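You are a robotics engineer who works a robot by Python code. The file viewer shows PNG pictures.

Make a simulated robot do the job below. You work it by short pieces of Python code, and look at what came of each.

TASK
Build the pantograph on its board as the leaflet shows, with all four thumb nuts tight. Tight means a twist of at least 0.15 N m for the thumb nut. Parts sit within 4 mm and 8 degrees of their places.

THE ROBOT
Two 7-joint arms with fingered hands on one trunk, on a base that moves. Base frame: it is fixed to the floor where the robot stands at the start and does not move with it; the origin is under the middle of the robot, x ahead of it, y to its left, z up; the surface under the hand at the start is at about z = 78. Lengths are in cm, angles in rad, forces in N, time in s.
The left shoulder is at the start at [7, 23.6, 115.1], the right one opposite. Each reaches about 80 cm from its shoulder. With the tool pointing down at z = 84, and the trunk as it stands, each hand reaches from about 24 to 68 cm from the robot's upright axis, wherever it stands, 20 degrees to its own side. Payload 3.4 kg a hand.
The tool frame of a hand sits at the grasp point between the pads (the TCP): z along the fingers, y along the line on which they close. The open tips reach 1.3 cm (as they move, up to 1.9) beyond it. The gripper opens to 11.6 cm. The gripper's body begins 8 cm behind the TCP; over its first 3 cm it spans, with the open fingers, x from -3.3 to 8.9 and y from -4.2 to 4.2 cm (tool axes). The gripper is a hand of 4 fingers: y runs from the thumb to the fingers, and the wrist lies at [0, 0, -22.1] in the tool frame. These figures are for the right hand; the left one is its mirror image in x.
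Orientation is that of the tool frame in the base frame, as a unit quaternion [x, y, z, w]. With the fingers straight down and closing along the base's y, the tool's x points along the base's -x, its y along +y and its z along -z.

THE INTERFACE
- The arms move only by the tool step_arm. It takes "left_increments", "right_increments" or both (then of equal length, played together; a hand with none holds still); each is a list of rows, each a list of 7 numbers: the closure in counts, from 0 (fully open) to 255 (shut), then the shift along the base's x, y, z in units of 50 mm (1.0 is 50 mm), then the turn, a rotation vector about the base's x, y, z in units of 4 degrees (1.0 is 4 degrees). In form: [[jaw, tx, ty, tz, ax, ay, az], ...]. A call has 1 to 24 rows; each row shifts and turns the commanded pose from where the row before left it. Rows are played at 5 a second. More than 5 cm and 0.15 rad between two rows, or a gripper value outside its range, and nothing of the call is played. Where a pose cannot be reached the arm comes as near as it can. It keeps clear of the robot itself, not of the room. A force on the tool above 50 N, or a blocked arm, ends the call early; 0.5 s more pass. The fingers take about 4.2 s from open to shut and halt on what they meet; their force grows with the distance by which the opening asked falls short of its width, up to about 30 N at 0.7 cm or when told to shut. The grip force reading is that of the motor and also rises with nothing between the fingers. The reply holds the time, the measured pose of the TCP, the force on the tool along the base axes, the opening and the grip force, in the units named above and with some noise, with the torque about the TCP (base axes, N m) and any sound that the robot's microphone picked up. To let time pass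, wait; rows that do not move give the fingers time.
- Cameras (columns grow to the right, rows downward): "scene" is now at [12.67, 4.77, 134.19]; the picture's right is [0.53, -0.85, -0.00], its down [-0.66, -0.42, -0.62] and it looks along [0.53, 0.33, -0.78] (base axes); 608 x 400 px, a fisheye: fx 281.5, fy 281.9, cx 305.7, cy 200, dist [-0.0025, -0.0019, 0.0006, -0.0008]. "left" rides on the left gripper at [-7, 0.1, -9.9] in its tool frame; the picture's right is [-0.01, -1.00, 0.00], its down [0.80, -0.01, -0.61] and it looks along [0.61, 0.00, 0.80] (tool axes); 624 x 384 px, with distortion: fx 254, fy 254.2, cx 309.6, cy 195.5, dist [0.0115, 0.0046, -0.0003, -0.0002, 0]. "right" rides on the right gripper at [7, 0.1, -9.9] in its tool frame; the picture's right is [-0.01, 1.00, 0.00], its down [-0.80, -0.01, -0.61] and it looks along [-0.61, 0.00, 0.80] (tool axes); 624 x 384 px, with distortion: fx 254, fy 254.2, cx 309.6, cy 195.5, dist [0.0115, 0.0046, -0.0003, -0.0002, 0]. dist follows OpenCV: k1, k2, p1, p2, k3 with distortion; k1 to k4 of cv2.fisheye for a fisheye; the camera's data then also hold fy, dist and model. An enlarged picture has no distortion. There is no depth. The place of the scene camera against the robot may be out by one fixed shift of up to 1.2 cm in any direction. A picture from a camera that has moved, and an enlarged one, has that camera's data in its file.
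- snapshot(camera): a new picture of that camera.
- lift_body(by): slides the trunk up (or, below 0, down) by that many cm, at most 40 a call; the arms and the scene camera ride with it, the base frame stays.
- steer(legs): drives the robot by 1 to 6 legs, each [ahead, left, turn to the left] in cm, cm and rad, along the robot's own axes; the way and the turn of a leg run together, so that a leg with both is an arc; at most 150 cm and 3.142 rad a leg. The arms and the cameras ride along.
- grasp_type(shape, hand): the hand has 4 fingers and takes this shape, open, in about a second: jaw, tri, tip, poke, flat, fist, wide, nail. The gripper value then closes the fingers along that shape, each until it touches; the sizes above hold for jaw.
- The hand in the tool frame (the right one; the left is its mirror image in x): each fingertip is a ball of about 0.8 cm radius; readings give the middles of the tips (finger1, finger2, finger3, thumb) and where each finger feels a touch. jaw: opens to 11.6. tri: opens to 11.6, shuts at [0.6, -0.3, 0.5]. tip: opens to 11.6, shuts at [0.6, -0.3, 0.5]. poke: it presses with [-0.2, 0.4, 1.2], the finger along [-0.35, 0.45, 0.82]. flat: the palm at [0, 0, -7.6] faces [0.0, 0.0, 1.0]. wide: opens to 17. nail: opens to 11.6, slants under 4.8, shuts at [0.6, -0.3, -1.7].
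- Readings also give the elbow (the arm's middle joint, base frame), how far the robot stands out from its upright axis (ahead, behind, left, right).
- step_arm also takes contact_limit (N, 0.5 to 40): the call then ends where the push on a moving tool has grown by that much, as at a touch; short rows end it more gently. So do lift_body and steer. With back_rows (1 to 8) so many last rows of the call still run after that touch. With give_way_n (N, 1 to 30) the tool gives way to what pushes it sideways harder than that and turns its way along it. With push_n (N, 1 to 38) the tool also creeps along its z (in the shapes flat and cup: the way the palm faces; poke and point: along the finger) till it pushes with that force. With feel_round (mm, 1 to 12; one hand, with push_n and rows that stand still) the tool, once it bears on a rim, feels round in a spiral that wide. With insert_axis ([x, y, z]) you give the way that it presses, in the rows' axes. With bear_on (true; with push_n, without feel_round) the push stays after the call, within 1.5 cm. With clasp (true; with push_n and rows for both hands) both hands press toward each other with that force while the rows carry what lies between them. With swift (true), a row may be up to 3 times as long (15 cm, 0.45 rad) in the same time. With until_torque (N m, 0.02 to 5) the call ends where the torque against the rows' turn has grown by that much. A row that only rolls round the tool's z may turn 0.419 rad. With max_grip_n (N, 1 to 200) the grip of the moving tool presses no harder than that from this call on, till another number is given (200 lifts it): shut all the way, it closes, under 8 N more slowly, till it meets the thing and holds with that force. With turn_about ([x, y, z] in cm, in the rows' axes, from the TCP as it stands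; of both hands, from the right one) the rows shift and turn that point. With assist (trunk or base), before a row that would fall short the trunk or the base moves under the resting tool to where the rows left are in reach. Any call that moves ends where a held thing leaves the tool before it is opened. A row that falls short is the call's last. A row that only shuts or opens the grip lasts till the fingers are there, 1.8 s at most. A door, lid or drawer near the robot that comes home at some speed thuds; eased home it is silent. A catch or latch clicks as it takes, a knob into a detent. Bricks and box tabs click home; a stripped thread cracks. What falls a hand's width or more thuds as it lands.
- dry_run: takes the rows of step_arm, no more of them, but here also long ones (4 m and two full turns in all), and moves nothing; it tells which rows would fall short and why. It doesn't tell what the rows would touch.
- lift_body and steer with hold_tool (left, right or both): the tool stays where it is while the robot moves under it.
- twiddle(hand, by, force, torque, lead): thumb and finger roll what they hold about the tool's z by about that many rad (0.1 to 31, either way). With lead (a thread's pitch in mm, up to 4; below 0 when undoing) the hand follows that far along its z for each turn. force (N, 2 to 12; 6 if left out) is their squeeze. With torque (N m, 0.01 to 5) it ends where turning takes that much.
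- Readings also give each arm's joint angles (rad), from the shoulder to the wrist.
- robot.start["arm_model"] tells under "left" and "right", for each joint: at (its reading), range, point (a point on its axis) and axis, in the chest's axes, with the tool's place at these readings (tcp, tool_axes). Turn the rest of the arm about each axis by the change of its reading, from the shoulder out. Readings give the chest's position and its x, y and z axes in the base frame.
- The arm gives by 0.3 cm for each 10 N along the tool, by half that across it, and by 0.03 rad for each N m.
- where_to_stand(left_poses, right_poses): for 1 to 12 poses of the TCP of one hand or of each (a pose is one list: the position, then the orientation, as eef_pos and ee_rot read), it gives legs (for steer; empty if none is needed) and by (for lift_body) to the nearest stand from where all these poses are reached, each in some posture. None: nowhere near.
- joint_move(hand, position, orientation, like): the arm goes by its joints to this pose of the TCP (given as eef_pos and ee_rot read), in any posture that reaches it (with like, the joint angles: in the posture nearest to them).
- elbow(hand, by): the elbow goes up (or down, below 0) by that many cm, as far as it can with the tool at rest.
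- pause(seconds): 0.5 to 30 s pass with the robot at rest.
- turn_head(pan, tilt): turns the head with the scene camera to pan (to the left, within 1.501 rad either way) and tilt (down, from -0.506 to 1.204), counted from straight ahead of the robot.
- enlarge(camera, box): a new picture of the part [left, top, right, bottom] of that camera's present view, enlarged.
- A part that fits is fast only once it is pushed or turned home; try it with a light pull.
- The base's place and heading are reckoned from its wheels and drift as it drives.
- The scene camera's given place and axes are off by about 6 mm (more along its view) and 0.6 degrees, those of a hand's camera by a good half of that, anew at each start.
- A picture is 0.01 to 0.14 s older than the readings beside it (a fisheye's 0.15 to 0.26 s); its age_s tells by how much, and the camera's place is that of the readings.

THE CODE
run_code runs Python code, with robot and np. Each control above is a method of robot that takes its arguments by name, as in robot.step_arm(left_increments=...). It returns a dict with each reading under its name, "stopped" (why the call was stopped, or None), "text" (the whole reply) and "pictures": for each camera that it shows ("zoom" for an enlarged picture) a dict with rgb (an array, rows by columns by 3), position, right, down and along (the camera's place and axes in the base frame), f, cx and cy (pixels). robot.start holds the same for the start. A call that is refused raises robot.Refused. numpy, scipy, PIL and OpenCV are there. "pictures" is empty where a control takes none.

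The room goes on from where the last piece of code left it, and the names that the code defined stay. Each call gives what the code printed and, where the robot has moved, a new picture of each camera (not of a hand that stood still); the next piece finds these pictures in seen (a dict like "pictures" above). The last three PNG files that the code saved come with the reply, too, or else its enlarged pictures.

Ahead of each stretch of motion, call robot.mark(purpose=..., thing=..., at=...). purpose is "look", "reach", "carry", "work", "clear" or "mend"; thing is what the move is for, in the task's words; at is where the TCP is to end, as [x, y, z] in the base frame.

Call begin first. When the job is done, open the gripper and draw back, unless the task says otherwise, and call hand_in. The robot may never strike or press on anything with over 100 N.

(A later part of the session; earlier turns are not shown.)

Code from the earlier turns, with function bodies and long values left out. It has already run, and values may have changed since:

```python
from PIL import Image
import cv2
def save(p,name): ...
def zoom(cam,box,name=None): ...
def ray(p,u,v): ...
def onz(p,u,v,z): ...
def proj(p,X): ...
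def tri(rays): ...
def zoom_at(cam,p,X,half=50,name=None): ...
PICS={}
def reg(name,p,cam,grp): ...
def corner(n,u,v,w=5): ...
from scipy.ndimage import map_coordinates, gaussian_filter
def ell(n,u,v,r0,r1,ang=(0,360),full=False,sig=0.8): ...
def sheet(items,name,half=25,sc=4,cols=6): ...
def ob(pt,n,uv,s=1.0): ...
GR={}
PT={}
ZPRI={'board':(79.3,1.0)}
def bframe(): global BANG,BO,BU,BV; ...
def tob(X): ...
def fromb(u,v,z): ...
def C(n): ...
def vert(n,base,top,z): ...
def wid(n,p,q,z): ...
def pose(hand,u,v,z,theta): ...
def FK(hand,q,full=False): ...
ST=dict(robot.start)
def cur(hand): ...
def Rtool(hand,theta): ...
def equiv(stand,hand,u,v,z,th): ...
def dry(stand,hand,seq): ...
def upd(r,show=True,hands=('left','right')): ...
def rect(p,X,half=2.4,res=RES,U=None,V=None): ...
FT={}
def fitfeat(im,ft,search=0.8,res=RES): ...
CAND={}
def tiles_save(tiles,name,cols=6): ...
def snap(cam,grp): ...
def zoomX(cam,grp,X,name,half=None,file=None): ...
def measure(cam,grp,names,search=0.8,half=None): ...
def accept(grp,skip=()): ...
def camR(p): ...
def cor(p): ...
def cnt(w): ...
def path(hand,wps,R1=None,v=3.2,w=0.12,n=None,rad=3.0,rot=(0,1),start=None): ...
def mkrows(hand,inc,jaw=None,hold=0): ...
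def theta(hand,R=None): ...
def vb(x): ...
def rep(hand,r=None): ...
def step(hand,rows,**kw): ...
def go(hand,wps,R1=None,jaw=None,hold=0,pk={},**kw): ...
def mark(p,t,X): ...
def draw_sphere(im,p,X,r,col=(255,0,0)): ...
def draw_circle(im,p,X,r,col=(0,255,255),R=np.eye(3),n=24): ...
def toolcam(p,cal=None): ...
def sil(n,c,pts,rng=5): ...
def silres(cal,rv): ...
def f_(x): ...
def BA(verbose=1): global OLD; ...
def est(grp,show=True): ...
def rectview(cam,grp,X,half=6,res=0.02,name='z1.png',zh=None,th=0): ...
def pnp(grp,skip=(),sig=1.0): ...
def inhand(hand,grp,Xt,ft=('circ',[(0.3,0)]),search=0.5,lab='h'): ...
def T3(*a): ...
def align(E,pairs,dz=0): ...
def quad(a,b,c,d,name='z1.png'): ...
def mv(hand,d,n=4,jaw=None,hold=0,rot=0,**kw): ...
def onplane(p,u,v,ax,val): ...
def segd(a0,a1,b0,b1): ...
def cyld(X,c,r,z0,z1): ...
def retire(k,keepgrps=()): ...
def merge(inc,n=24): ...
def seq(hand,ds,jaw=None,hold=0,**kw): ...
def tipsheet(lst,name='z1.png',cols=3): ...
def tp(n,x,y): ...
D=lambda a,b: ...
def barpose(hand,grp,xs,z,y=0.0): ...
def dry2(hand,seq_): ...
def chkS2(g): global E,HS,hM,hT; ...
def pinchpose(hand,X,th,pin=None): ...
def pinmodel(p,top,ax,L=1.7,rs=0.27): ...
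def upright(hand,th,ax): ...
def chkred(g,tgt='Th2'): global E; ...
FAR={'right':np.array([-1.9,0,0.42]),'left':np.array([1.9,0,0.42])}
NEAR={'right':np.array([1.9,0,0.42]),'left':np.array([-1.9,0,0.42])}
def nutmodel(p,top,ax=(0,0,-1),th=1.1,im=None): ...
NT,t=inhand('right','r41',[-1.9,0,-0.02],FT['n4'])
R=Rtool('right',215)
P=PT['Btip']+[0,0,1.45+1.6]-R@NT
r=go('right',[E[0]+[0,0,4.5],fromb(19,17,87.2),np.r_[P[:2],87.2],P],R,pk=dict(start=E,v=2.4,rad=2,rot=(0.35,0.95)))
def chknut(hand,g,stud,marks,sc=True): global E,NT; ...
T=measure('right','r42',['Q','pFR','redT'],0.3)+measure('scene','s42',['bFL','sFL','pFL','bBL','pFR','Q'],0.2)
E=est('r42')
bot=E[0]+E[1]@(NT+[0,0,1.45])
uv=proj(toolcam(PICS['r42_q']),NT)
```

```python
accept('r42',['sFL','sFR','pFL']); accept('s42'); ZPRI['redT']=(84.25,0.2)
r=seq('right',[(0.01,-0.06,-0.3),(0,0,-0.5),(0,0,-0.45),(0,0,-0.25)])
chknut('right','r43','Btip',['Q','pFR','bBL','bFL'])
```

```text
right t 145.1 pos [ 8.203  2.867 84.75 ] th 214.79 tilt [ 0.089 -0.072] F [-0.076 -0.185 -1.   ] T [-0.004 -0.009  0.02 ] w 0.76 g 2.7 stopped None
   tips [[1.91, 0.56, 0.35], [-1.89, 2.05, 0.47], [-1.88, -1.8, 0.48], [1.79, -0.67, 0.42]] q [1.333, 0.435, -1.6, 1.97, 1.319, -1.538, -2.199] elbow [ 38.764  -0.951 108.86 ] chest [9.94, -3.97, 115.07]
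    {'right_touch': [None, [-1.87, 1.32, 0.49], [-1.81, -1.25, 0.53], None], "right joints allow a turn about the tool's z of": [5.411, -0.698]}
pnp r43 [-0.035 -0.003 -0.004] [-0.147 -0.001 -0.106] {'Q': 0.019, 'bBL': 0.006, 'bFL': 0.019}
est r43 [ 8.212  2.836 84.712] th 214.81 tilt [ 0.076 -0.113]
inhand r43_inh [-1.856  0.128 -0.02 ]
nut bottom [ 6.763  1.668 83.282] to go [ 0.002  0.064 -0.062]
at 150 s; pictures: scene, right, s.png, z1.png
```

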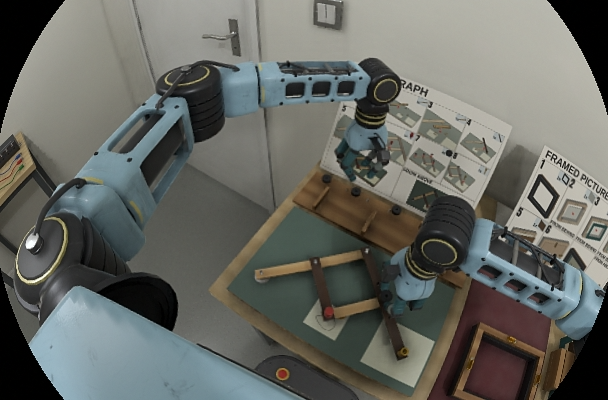

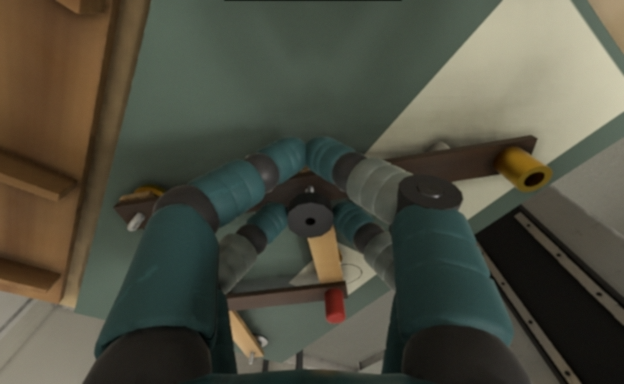

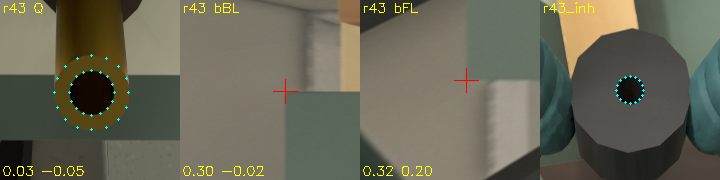

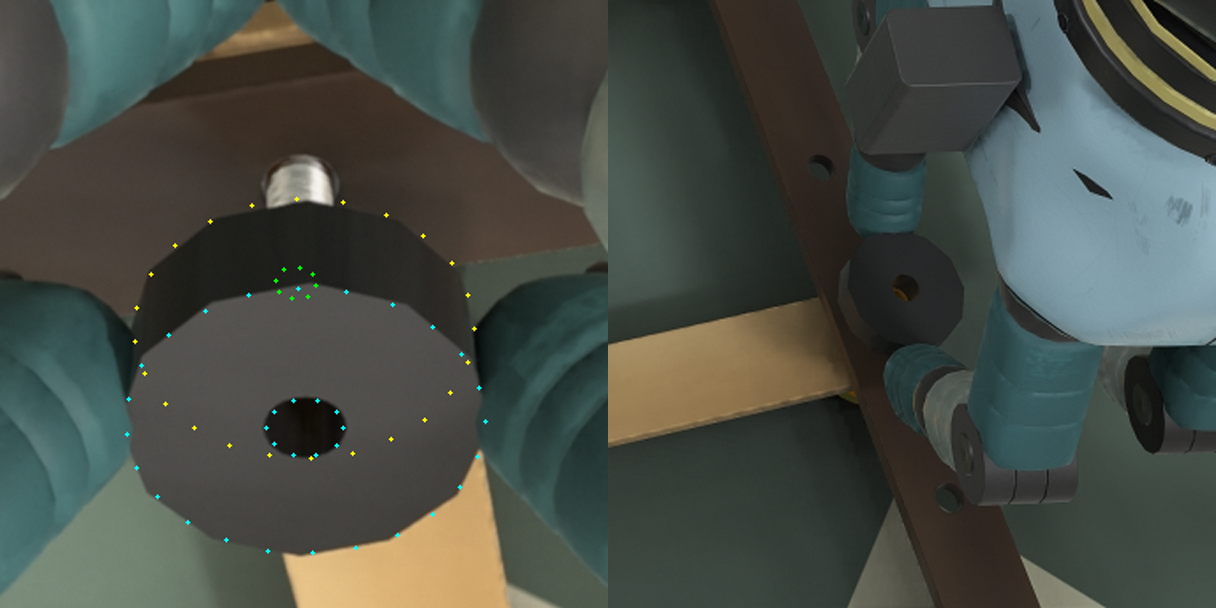

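```python
accept('r43')
r=seq('right',[(0.0,0.05,-0.03)]+[(0,0,-0.1)]*6,contact_limit=1.5)
chknut('right','r44','Btip',['Q','bBL','bFL','sBL'])
```

```text
right t 154.1 pos [ 8.29   2.896 84.14 ] th 214.79 tilt [ 0.107 -0.233] F [-0.679 -1.127  0.   ] T [ 0.019 -0.008 -0.01 ] w 0.8 g 3.0 stopped None
   tips [[1.91, 0.56, 0.35], [-1.89, 2.05, 0.47], [-1.88, -1.8, 0.48], [1.79, -0.67, 0.42]] q [1.323, 0.433, -1.611, 1.962, 1.306, -1.527, -2.203] elbow [ 38.199  -0.827 108.53 ] chest [9.94, -3.97, 115.07]
    {'right_touch': [None, [-1.9, 1.25, 0.53], [-1.79, -1.17, 0.51], None], "right joints allow a turn about the tool's z of": [5.411, -0.698]}
pnp r44 [-0.06  -0.011 -0.041] [-0.107  0.017 -0.063] {'Q': 0.011, 'bBL': 0.006, 'bFL': 0.023, 'sBL': 0.014}
est r44 [ 8.173  2.874 84.095] th 214.87 tilt [ 0.109 -0.143]
inhand r44_inh [-1.858  0.13  -0.02 ]
nut bottom [ 6.726  1.702 82.665] to go [0.04  0.03  0.555]
at 160 s; pictures: scene, right, s.png, z1.png
```

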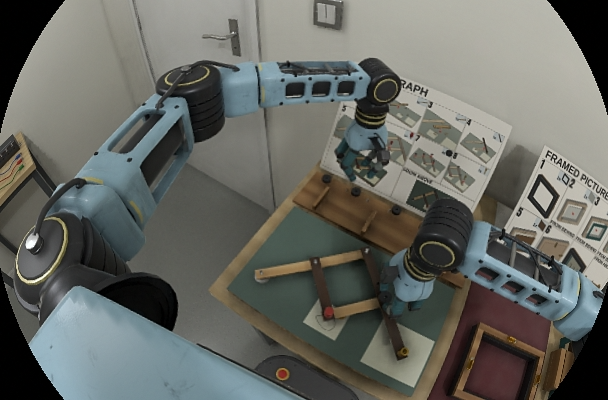

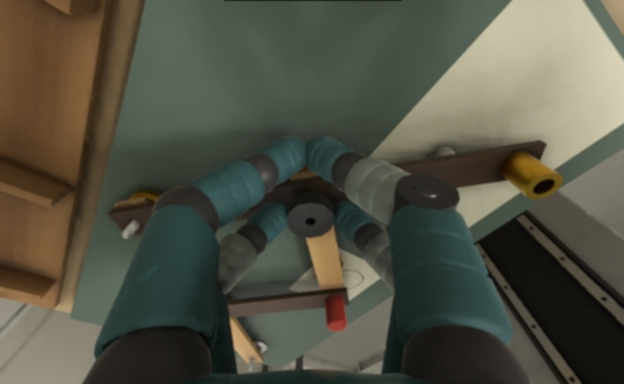

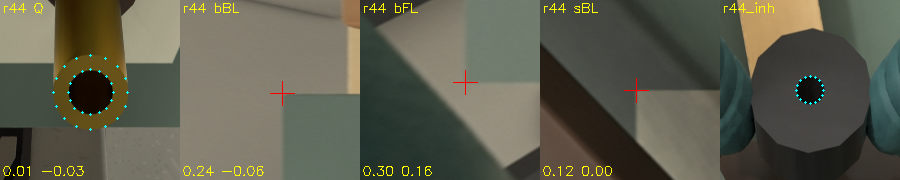

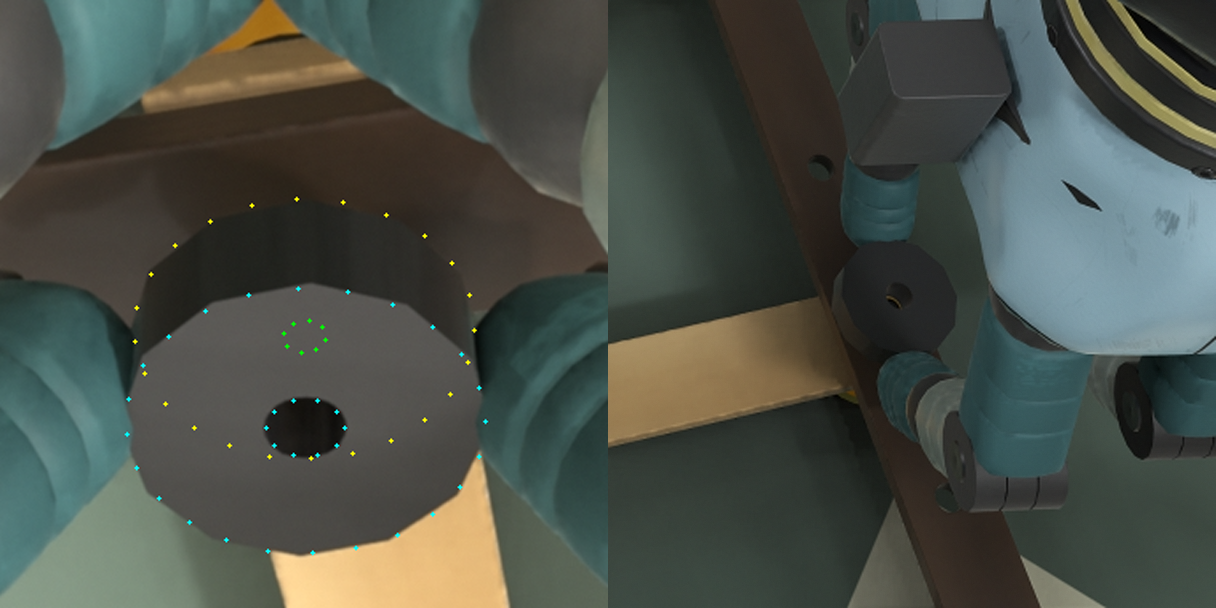

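```python
accept('r44')
r=seq('right',[(0.03,0.02,-0.1)]+[(0,0,-0.1)]*3,contact_limit=1.5)
chknut('right','r45','Btip',['Q','bBL','bFL','sBL'])
```

```text
right t 162.8 pos [ 8.336  2.823 83.87 ] th 214.79 tilt [ 0.107 -0.233] F [-0.173 -0.686  0.1  ] T [-0.013 -0.005  0.01 ] w 0.79 g 3.1 stopped None
   tips [[1.91, 0.56, 0.35], [-1.89, 2.05, 0.47], [-1.88, -1.8, 0.48], [1.79, -0.67, 0.42]] q [1.318, 0.435, -1.616, 1.958, 1.299, -1.522, -2.206] elbow [ 38.473  -0.712 108.33 ] chest [9.94, -3.97, 115.07]
    {'right_touch': [None, [-1.83, 1.28, 0.4], [-1.83, -1.2, 0.49], None], "right joints allow a turn about the tool's z of": [5.411, -0.698]}
pnp r45 [-0.053 -0.184  0.034] [-0.268 -0.013  0.036] {'Q': 0.024, 'bBL': 0.047, 'bFL': 0.148, 'sBL': 0.028}
est r45 [ 8.24   2.916 83.76 ] th 214.74 tilt [ 0.002 -0.274]
inhand r45_inh [-1.856  0.124 -0.02 ]
nut bottom [ 6.785  1.75  82.336] to go [-0.02  -0.018  0.884]
at 168 s; pictures: scene, right, s.png, z1.png
```

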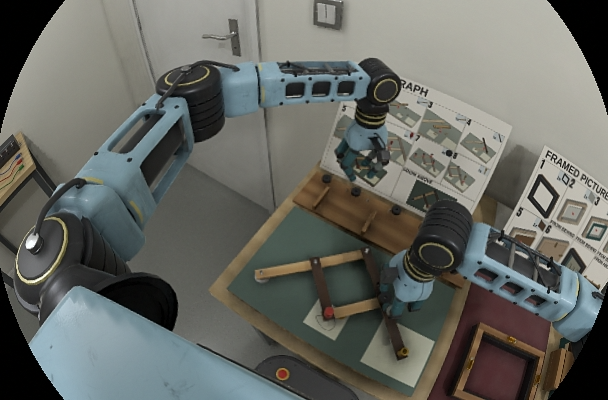

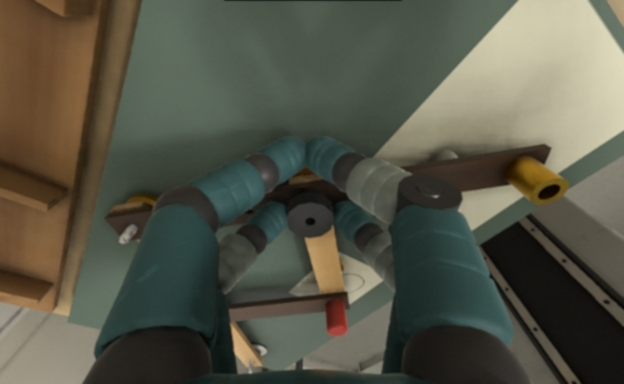

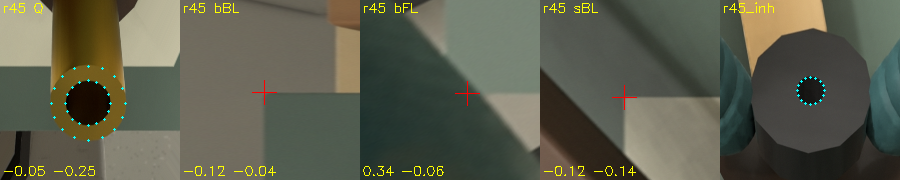

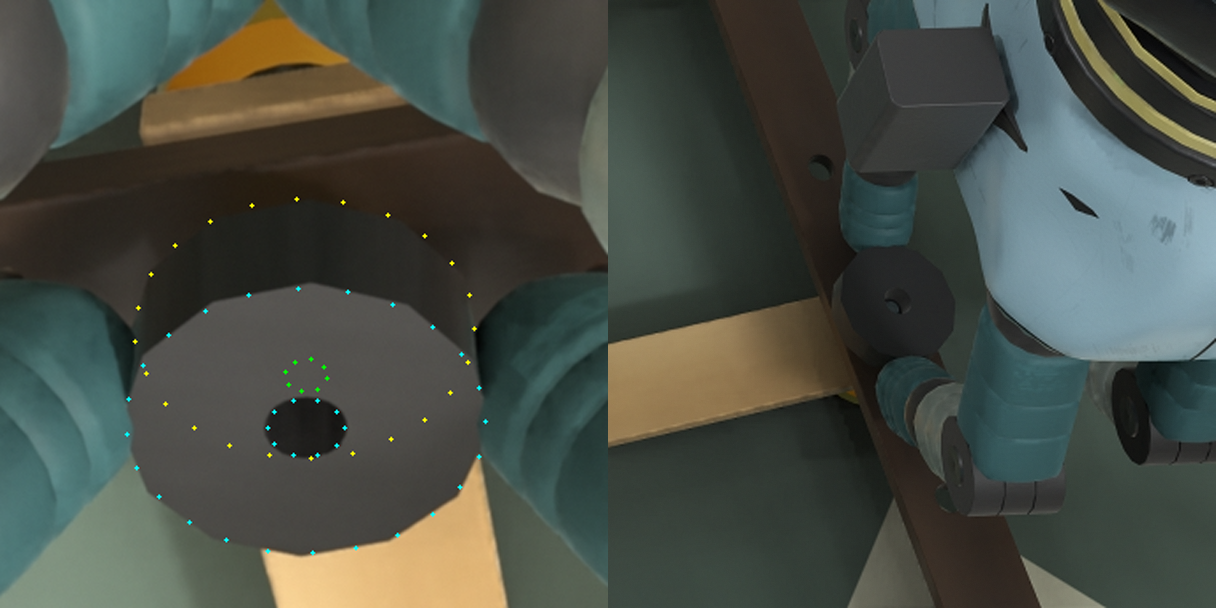

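```python
accept('r45',['bFL'])
r=seq('right',[(0,0,-0.08)]*4,contact_limit=1.5,hold=2)
chknut('right','r46','Btip',['Q','bBL','sBL'])
```

```text
right t 171.5 pos [ 8.336  2.823 83.82 ] th 214.79 tilt [ 0.107 -0.233] F [-0.669 -0.05   1.5  ] T [-0.046  0.019 -0.02 ] w 0.77 g 2.3 stopped stopped in row 3 (right hand): the force on the tool changed by as much as was asked; the commanded pose now lies on the row's line, as far along as the tool got
   tips [[1.91, 0.56, 0.35], [-1.89, 2.05, 0.47], [-1.88, -1.8, 0.48], [1.79, -0.67, 0.42]] q [1.318, 0.435, -1.616, 1.957, 1.299, -1.52, -2.208] elbow [ 38.466  -1.044 108.56 ] chest [9.92, -3.98, 115.07]
    {'right_touch': [None, [-1.9, 1.3, 0.55], [-1.89, -1.18, 0.53], None], "right joints allow a turn about the tool's z of": [5.411, -0.698], 'stopped in row 3 (right hand)': "the force on the tool changed by as much as was asked; the commanded pose now lies on the row's line, as far along as the tool got"}
pnp r46 [-0.059 -0.111  0.02 ] [-0.016 -0.016 -0.084] {'Q': 0.02, 'bBL': 0.005, 'sBL': 0.008}
est r46 [ 8.248  2.926 83.74 ] th 214.84 tilt [ 0.125 -0.089]
inhand r46_inh [-1.908  0.13  -0.02 ]
nut bottom [ 6.759  1.727 82.308] to go [0.006 0.005 0.912]
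at 177 s; pictures: scene, s.png, z1.png
```

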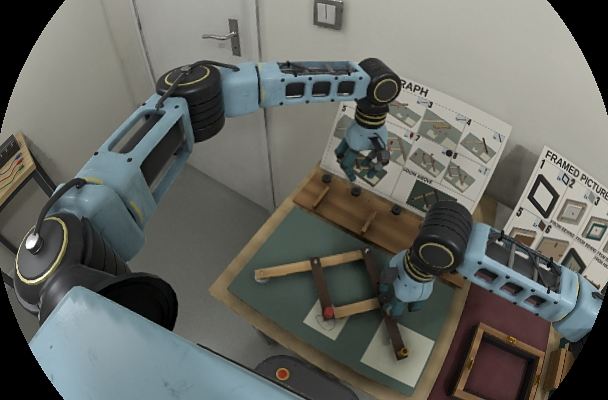

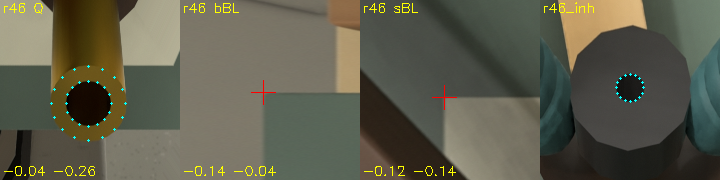

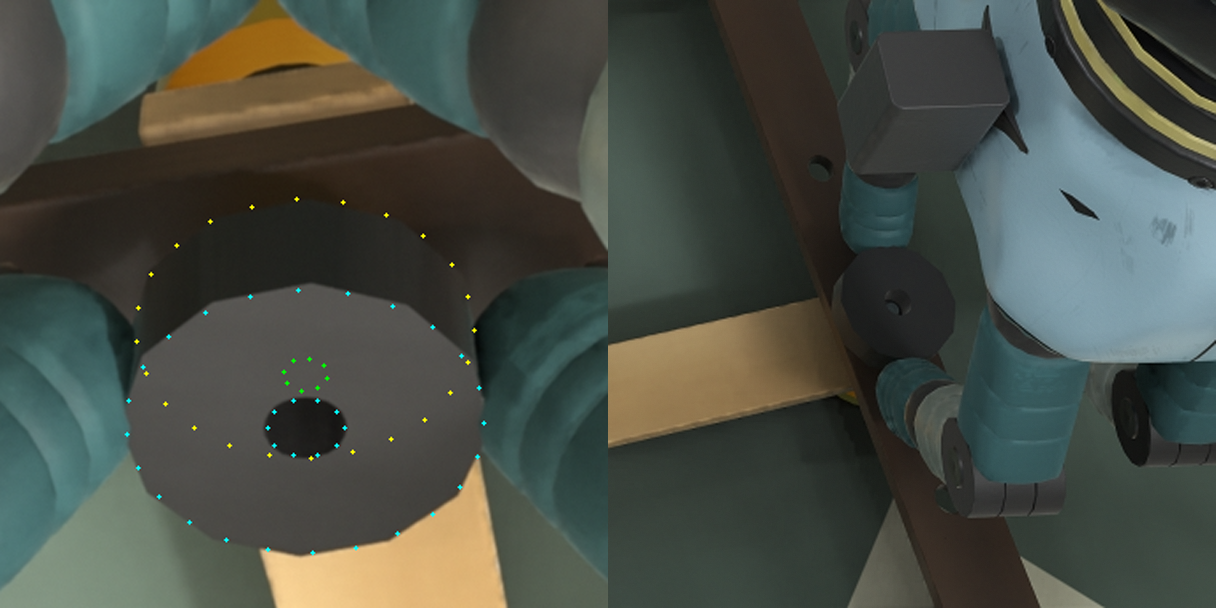

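```python
accept('r46')
mark('work','thumb nut',cur('right')[0])
r=step('right',mkrows('right',[],255,hold=3),max_grip_n=14)
NT[2]=-0.07
chknut('right','r47','Btip',['Q','bBL','sBL'])
def turnrows(hand,ang,dz,n,jaw=None):
    t=(np.arange(n)+0.5)/n; sp=np.minimum(1,np.minimum(t,1-t)/0.12); sp/=sp.sum()
    return mkrows(hand,np.c_[np.zeros((n,2)),sp*dz/5,np.zeros((n,2)),sp*np.degrees(ang)/4],jaw)
ta=[float(x) for x in E[1]@(NT+[0,0,0.5])]
for kw in (dict(),dict(swift=True)):
    try: print(robot.dry_run(right_increments=turnrows('right',-5.2,-0.07,20),turn_about=ta,**kw)['text'])
    except Exception as e: print('ERR',e)
```

```text
right t 178.3 pos [ 8.349  2.828 83.82 ] th 214.79 tilt [ 0.107 -0.233] F [ 0.332 -0.244  2.   ] T [-0.054  0.     0.02 ] w 0.8 g 3.1 stopped None
   tips [[1.91, 0.56, 0.35], [-1.89, 2.05, 0.47], [-1.88, -1.8, 0.48], [1.79, -0.67, 0.42]] q [1.318, 0.435, -1.616, 1.957, 1.299, -1.52, -2.208] elbow [ 38.466  -1.044 108.56 ] chest [9.92, -3.98, 115.07]
    {'left_mean force': [0.46, 0.2, -0.27], 'right_mean force': [-0.07, 0.02, 1.88], 'right_touch': [None, [-1.98, 1.27, 0.52], [-1.86, -1.23, 0.48], None], "right joints allow a turn about the tool's z of": [5.411, -0.698]}
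pnp r47 [-0.062 -0.112  0.018] [-0.014 -0.011 -0.089] {'Q': 0.02, 'bBL': 0.007, 'sBL': 0.01}
est r47 [ 8.25   2.929 83.741] th 214.85 tilt [ 0.128 -0.087]
inhand r47_inh [-1.858  0.124 -0.07 ]
nut bottom [ 6.799  1.764 82.36 ] to go [-0.033 -0.032  0.86 ]
every row is in reach
right fingertips at the last pose, as now bent (base frame): [[46.0, 9.9, 83.3], [43.3, 6.8, 83.2], [41.5, 10.1, 83.2], [45.3, 11.0, 83.3]]
every row is in reach
right fingertips at the last pose, as now bent (base frame): [[46.0, 9.9, 83.3], [43.3, 6.8, 83.2], [41.5, 10.1, 83.2], [45.3, 11.0, 83.3]]
at 184 s; pictures: scene, s.png, z1.png
```

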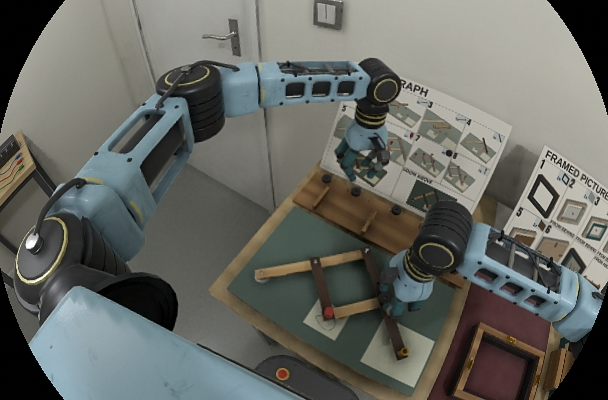

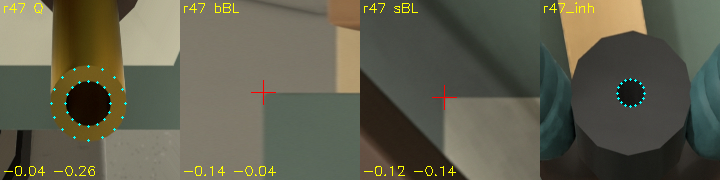

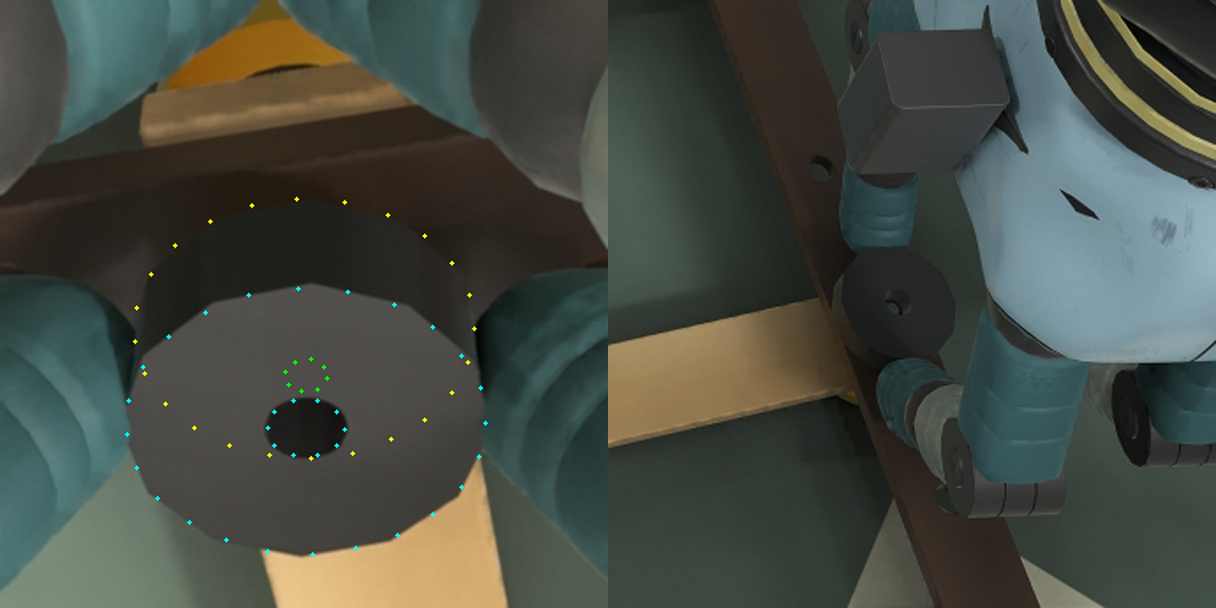

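```python
CAND.clear()
def nutangle(hand,g,X):
    p=toolcam(PICS[g+'_inh']); im=gaussian_filter(p['rgb'].astype(float),(1,1,0))
    best=[]
    for a0 in np.arange(0,30,1.0):
        t=np.radians(np.arange(0,360,3.0)); rr=1.245*np.cos(np.pi/12)/np.cos((t-np.radians(a0))%(np.pi/6)-np.pi/12); v=[]
        for dr in (-0.015,0.015):
            uv=proj(p,X+np.c_[(rr+dr)*np.cos(t),(rr+dr)*np.sin(t),0*t]); v.append(np.stack([map_coordinates(im[...,k],[uv[:,1],uv[:,0]],order=1) for k in range(3)],1))
        best.append(np.sqrt(np.linalg.norm(v[0]-v[1],axis=1)).mean())
    return float(np.argmax(best))
def axis_of(hand): return [float(x) for x in cur(hand)[1]@(NT+[0,0,0.5])]
print('corner angle',nutangle('right','r47',NT))
r=step('right',turnrows('right',-2.6,-0.035,20),turn_about=axis_of('right'),until_torque=0.2)
chknut('right','r48','Btip',['n3','bBR','pBL','pBR','n2'])
print('corner angle',nutangle('right','r48',NT))
```

```text
corner angle 2.0
right t 191.0 pos [ 6.324  0.082 83.75 ] th 66.30 tilt [-0.15  -0.061] F [0.712 0.681 0.   ] T [0.013 0.005 0.02 ] w 0.8 g 2.8 stopped None
   tips [[1.91, 0.56, 0.35], [-1.98, 1.93, 0.49], [-1.92, -1.69, 0.52], [1.79, -0.67, 0.42]] q [1.035, 0.353, -1.395, 1.997, 1.1, -1.749, 0.407] elbow [ 36.098  -3.045 102.16 ] chest [9.93, -3.98, 115.02]
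    {'right_touch': [None, [-1.83, 1.23, 0.5], [-1.86, -1.14, 0.42], None], "right joints allow a turn about the tool's z of": [2.793, -3.491]}
pnp r48 [-0.329  0.028  0.068] [-0.096  0.128  0.084] {'n3': 0.103, 'bBR': 0.073, 'pBL': 0.058, 'pBR': 0.287, 'n2': 0.329}
est r48 [ 6.592 -0.097 83.751] th 66.30 tilt [-0.177  0.068]
inhand r48_inh [-1.846  0.116 -0.07 ]
nut bottom [ 7.223  1.642 82.371] to go [-0.458  0.09   0.849]
corner angle 9.0
at 197 s; pictures: scene, right, s.png, z1.png
```

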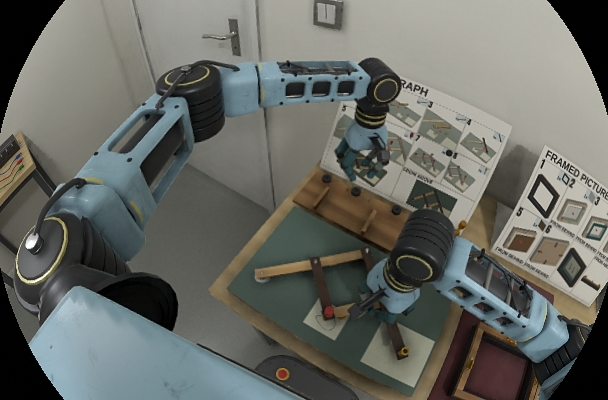

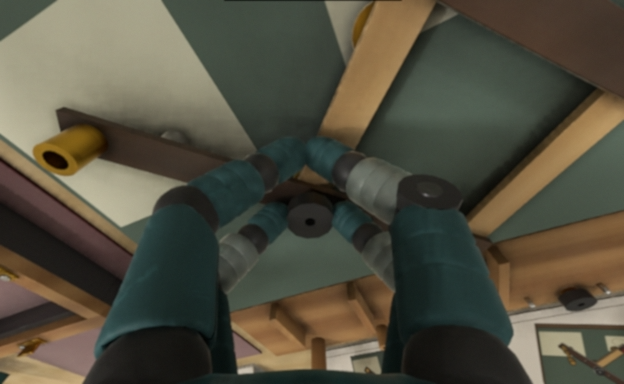

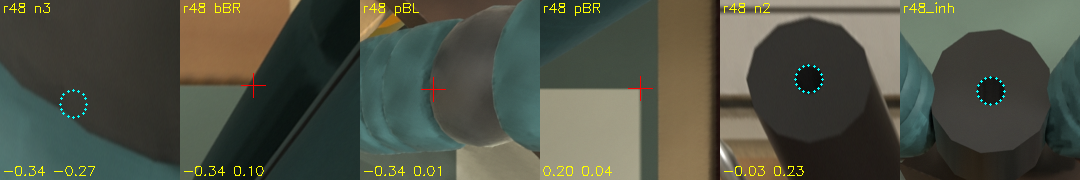

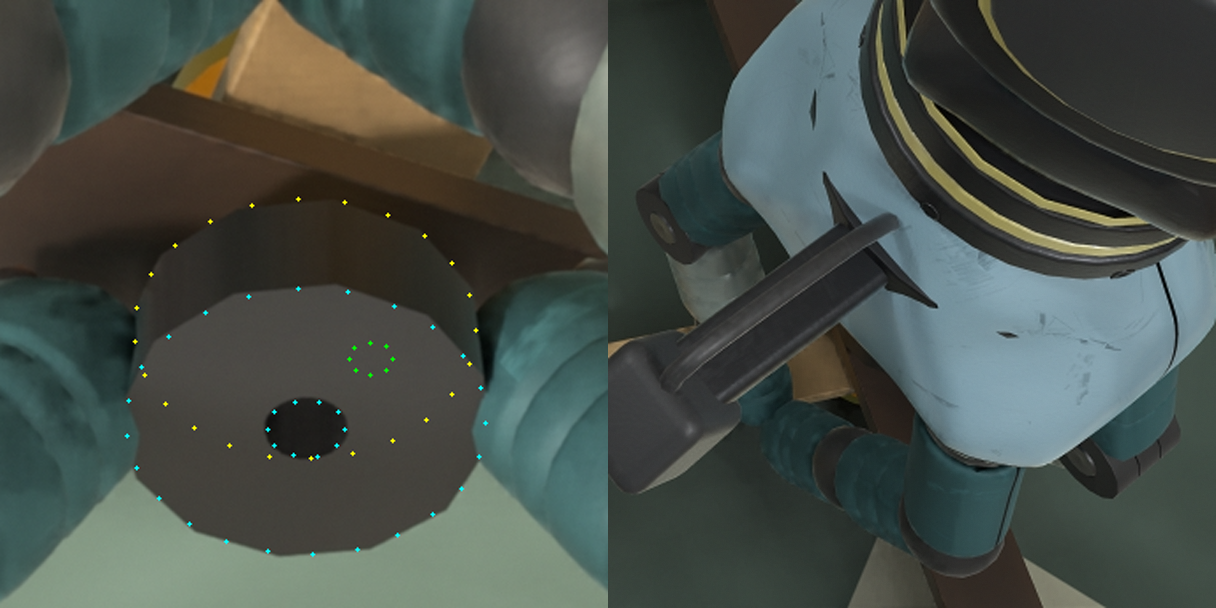

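```python
def visible(hand,g,X,margin=0.35):
    if g not in PICS: snap(hand,g)
    p=C(g); u,v=proj(p,X)
    if (X-p['position'])@p['along']<1 or not(8<u<616 and 6<v<(340 if hand=='left' else 365)): return False
    P,R=est(g,False); o=toolcam(p)['position']; d=R.T@(X-P)-o; d/=np.linalg.norm(d)
    for t in ST[hand+'_fingertips']:
        sg=np.sign(t[1]); y=abs(t[1]); x=1.9*np.sign(t[0])
        ch=np.array([[x,t[1],.45,.8],[x,sg*(1.45+0.77*y),-1.2,.85],[x,sg*(3.85+0.4*y),-4,1.25],[x,sg*3.0,-8,1.3]])
        Q=np.stack([np.interp(np.linspace(0,3,40),range(4),ch[:,i]) for i in range(4)],1)
        if (np.linalg.norm(np.cross(Q[:,:3]-o,d),axis=1)<Q[:,3]+margin).any(): return False
    return True
MARKS='sFL sFR sBL pFL pFR pBR bBL bFL bBR bFR n1 n2 n3'.split()
def locate(hand,g,marks=None):
    GR.pop(g,None)
    for k in [k for k in CAND if k[0]==g]: del CAND[k]
    ms=[k for k in (marks or MARKS) if visible(hand,g,PT[k])]
    T=measure(hand,g,ms,0.27); pnp(g)
    T=measure(hand,g,ms,0.12); pnp(g)
    return T
def chknut(hand,g,stud,marks=None):
    global E,NT
    T=locate(hand,g,marks); E=est(g)
    NT,t=inhand(hand,g,NT,FT['n4'],0.4); tiles_save(T+[t],'s.png',8)
    bot=E[0]+E[1]@(NT+[0,0,1.45]); print('nut top z %.2f'%(E[0]+E[1]@NT)[2],'bottom',tob(bot),'to go',vb(PT[stud]-bot),'corner',nutangle(hand,g,NT))
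    reg(g+'_q',zoom_at(hand,toolcam(PICS[g]),NT+[0,0,1.3],65),hand,g)
    im=nutmodel(toolcam(PICS[g+'_q']),NT,(0,0,1),0.97); draw_circle(im,C(g+'_q'),PT[stud],0.15,(0,255,0),n=8)
    s='s'+g[1:]; zoomX('scene',s,PT[stud]+[0,0,1],s+'_T',20)
    Image.fromarray(np.hstack([cv2.resize(im[:380,122:502],(456,456),interpolation=cv2.INTER_CUBIC),PICS[s+'_T']['rgb'][76:532,76:532]])).save('z1.png')
    return vb(PT[stud]-bot)
chknut('right','r48','Btip')
```

```text
pnp r48 [ 0.012 -0.061  0.011] [ 0.03   0.    -0.031] {'n2': 0.005}
pnp r48 [ 0.013 -0.062  0.01 ] [ 0.03   0.001 -0.032] {'n2': 0.005}
est r48 [ 6.253 -0.083 83.728] th 66.32 tilt [-0.073 -0.117]
inhand r48_inh [-1.84   0.114 -0.07 ]
nut top z 83.79 bottom [ 6.886  1.645 82.343] to go [-0.12   0.087  0.877] corner 9.0
at 201 s; pictures: s.png, z1.png
```

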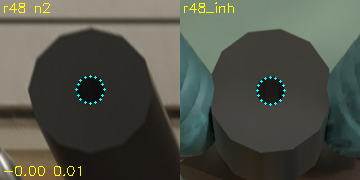

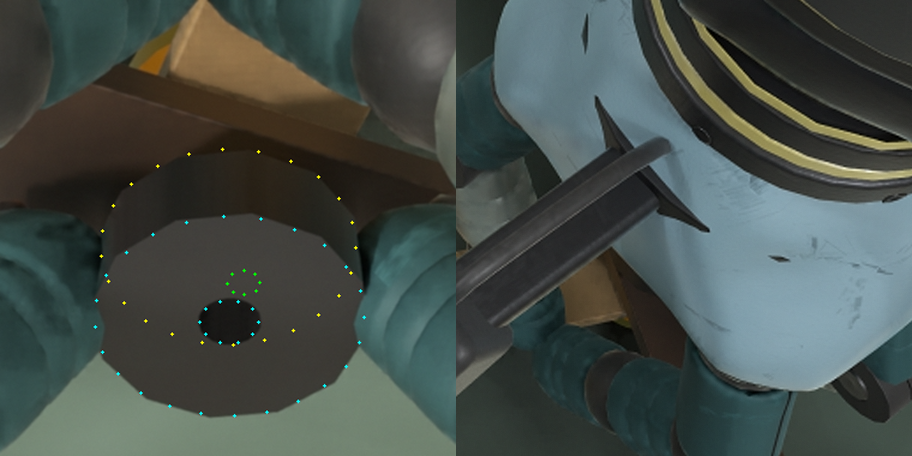

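```python
CAND.clear()
rows=turnrows('right',-2.6,-0.05,20)
for k in range(20): rows[k][1:3]=[float(x) for x in (-0.1*BU[:2]/5/20)]
r=step('right',rows,turn_about=axis_of('right'),until_torque=0.2)
chknut('right','r49','Btip')
```

```text
right t 207.9 pos [ 6.402  3.563 83.86 ] th 277.10 tilt [ 0.212 -0.144] F [-0.223 -0.017 -0.8  ] T [ 0.015 -0.017 -0.01 ] w 0.8 g 3.1 stopped None
   tips [[1.91, 0.56, 0.35], [-1.98, 1.93, 0.49], [-1.92, -1.69, 0.52], [1.79, -0.67, 0.42]] q [0.883, 0.298, -1.199, 1.885, 0.965, -1.868, 2.822] elbow [35.162 -4.747 98.77 ] chest [9.93, -3.97, 115.08]
    {'right_touch': [None, [-1.89, 1.3, 0.48], [-1.83, -1.02, 0.48], None], "right joints allow a turn about the tool's z of": [0.175, -5.934]}
pnp r49 [-0.004  0.015 -0.006] [-0.008 -0.002  0.001] {'pFL': 0.001}
pnp r49 [-0.004  0.014 -0.005] [-0.008 -0.002  0.001] {'pFL': 0.001}
est r49 [ 6.471  3.542 83.732] th 277.06 tilt [ 0.315 -0.041]
inhand r49_inh [-1.902  0.18  -0.07 ]
nut top z 83.81 bottom [ 6.891  1.676 82.356] to go [-0.125  0.056  0.864] corner 5.0
at 212 s; pictures: scene, right, s.png, z1.png
```

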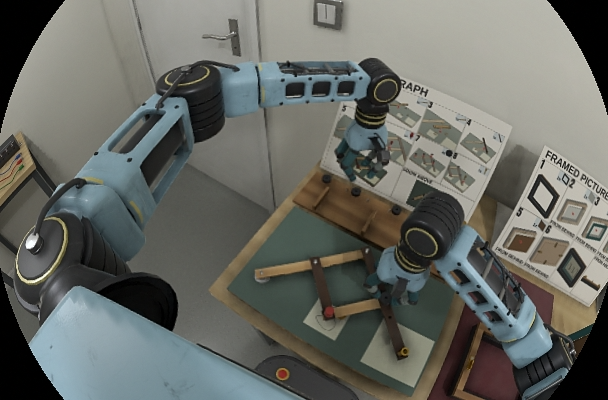

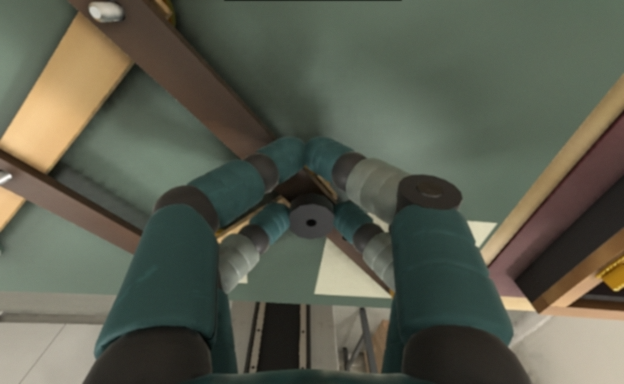

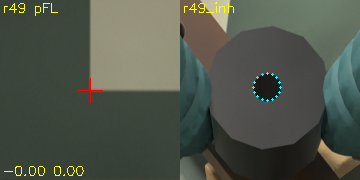

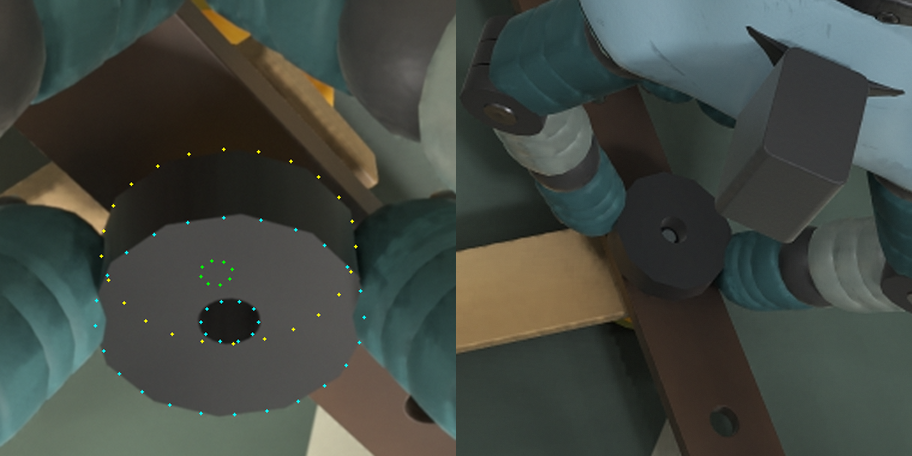

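```python
CAND.clear()
def orbit(hand,E,axis,ang,pin1,dz=0,n=18,edge=0.18):
    P0,R0=E; th0=theta(hand,R0); pin0=Rtool(hand,th0).T@(axis-P0); pin0[2]=0; pin1=np.array([pin1[0],pin1[1],0.])
    t=(np.arange(n)+0.5)/n; sp=np.minimum(1,np.minimum(t,1-t)/edge); f=np.r_[0,np.cumsum(sp)]/sp.sum()
    P=np.array([-Rtool(hand,th0+np.degrees(ang)*s)@(pin0+(pin1-pin0)*s)+[0,0,dz*s] for s in f])
    return np.c_[np.diff(P,axis=0)/5,np.zeros((n,2)),np.diff(f)*np.degrees(ang)/4]
def rewind(hand,ang,pin1,dz=0,n=18):
    axis=E[0]+E[1]@NT
    rows=mkrows(hand,[],cnt(3.7),hold=1)+mkrows(hand,orbit(hand,E,axis,ang,pin1,dz,n))
    try: return step(hand,rows)
    except robot.Refused as e:
        print('refused',e); return step(hand,rows,swift=True)
r=rewind('right',5.7,NEAR['right'],dz=-0.05)
NT=np.array([1.9,0,-0.1])
chknut('right','r50','Btip')
```

```text
refused row 3 steps farther than a row can; nothing moved
right t 219.6 pos [ 6.152 -0.151 83.71 ] th 243.77 tilt [0.256 0.01 ] F [-0.821 -0.42  -0.3  ] T [-0.028  0.011 -0.02 ] w 3.68 g 0.0 stopped None
   tips [[1.9, 2.68, 0.52], [-1.87, 2.62, 0.53], [-1.9, -2.59, 0.45], [1.98, -2.75, 0.53]] q [1.415, 0.347, -1.728, 1.995, 1.346, -1.445, -2.576] elbow [ 36.25    0.114 110.8  ] chest [9.93, -3.96, 115.04]
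    {"right joints allow a turn about the tool's z of": [5.76, -0.349]}
pnp r50 [-0.021  0.071  0.153] [0.015 0.106 0.071] {'sFL': 0.162, 'sFR': 0.094, 'pFR': 0.006, 'pBR': 0.026, 'bFR': 0.026}
pnp r50 [-0.034  0.097  0.101] [-0.039  0.055 -0.041] {'sFL': 0.138, 'sFR': 0.067, 'pFR': 0.01, 'pBR': 0.026, 'bFR': 0.026}
est r50 [ 6.048 -0.111 83.595] th 243.90 tilt [ 0.281 -0.115]
inhand r50_inh [ 2.272 -0.008 -0.1  ]
nut top z 83.70 bottom [ 7.047  1.93  82.246] to go [-0.281 -0.199  0.974] corner 1.0
at 220 s; pictures: scene, right, s.png, z1.png
```

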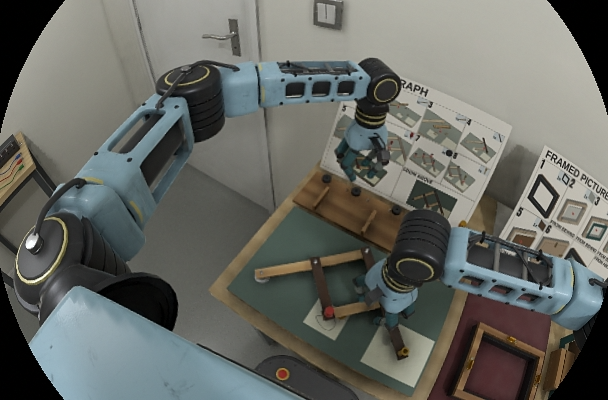

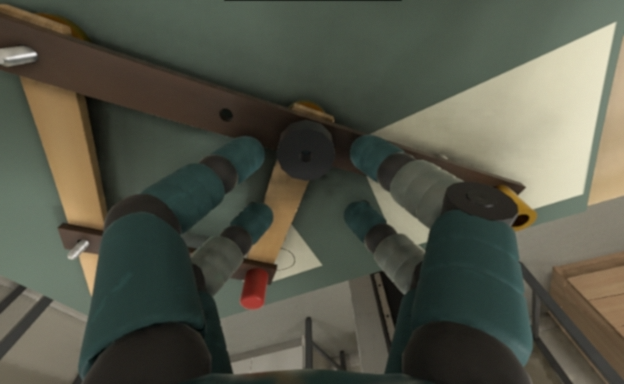

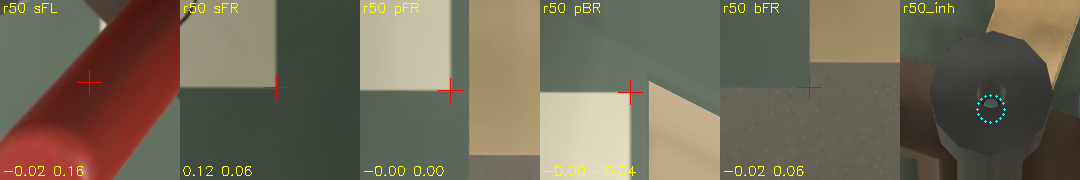

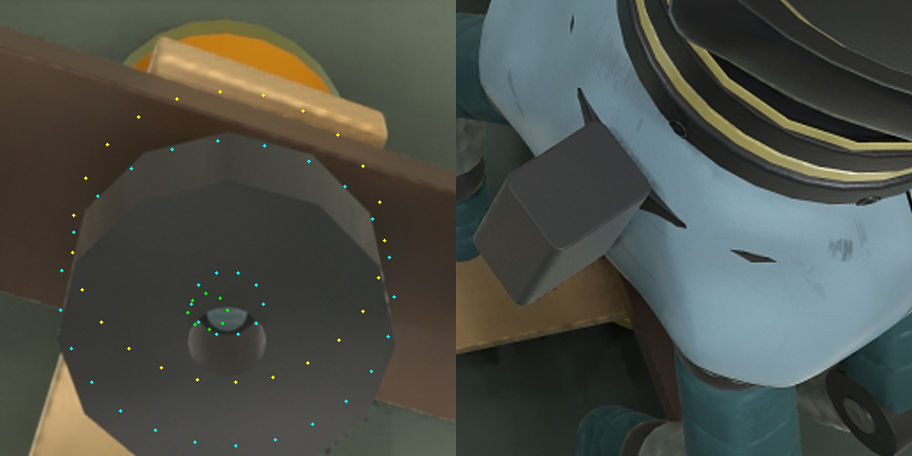

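```python
FT['nutin']=('circ',[(0.275,0),(1.22,0)])
def chknut(hand,g,stud,marks=None):
    global E,NT
    T=locate(hand,g,marks); E=est(g)
    NT,t=inhand(hand,g,NT,FT['nutin'],0.28); tiles_save(T+[t],'s.png',8)
    bot=E[0]+E[1]@(NT+[0,0,1.45]); print('nut top z %.2f'%(E[0]+E[1]@NT)[2],'bottom',tob(bot),'to go',vb(PT[stud]-bot),'corner',nutangle(hand,g,NT))
    reg(g+'_q',zoom_at(hand,toolcam(PICS[g]),NT+[0,0,1.0],65),hand,g)
    im=nutmodel(toolcam(PICS[g+'_q']),NT,(0,0,1),0.97); draw_circle(im,C(g+'_q'),PT[stud],0.15,(0,255,0),n=8)
    s='s'+g[1:]; zoomX('scene',s,PT[stud]+[0,0,1],s+'_T',20)
    sg=1 if hand=='left' else -1
    b=rect(toolcam(PICS[g+'_inh']),NT,0.456,0.002,np.array([0,sg,0.]),np.array([sg,0,0.]))[:456,:456]; b=np.ascontiguousarray(np.clip(b*2.0,0,255).astype(np.uint8))
    o=toolcam(PICS[g])['position']
    for d in (0.2,0.3,0.4,0.5,0.6):
        X=NT+[0.15*sg,0,d]; Xp=o+(X-o)*(NT[2]-o[2])/(X[2]-o[2]); y=int(round(228-(Xp[0]-NT[0])*sg/0.002)); cv2.line(b,(170,y),(290,y),(255,0,0),1); cv2.putText(b,str(d),(380,y+4),0,0.4,(255,255,0),1)
    Image.fromarray(np.hstack([cv2.resize(im[:380,122:502],(456,456),interpolation=cv2.INTER_CUBIC),b,PICS[s+'_T']['rgb'][76:532,76:532]])).save('z1.png')
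    return vb(PT[stud]-bot)
MARKS.remove('sFL')
NT=np.array([1.95,0,-0.1]); NT,t=inhand('right','r50',NT,FT['nutin'],0.25)
r=step('right',mkrows('right',[],255,hold=2),max_grip_n=14)
chknut('right','r51','Btip')
```

```text
inhand r50_inh [ 1.966 -0.016 -0.1  ]
right t 221.8 pos [ 6.191 -0.004 83.66 ] th 243.66 tilt [0.256 0.01 ] F [-0.686  0.173  0.   ] T [-0.004 -0.009 -0.03 ] w 1.52 g 14.2 stopped None
   tips [[1.88, 1.54, 0.36], [-1.87, 0.54, 0.26], [-1.91, -0.5, 0.3], [1.91, -1.68, 0.39]] q [1.415, 0.351, -1.728, 1.998, 1.346, -1.445, -2.573] elbow [ 36.139  -0.208 110.34 ] chest [9.94, -3.96, 115.04]
    {'left_mean force': [0.24, 0.08, -0.04], 'right_mean force': [0.22, 0.2, 0.1], 'right_touch': [[1.98, 1.09, 0.38], None, None, [1.78, -1.22, 0.37]], "right joints allow a turn about the tool's z of": [5.76, -0.349]}
pnp r51 [-0.026  0.033 -0.072] [-0.009  0.017  0.049] {'sFR': 0.009, 'pFR': 0.013, 'bFR': 0.024}
pnp r51 [-0.025  0.034 -0.07 ] [-0.004  0.02   0.065] {'sFR': 0.013, 'pFR': 0.004, 'bFR': 0.02}
est r51 [ 6.074 -0.103 83.651] th 243.72 tilt [ 0.253 -0.086]
inhand r51_inh [ 1.934 -0.006 -0.1  ]
nut top z 83.75 bottom [ 6.931  1.632 82.303] to go [-0.165  0.1    0.917] corner 0.0
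at 222 s; pictures: scene, right, s.png, z1.png
```

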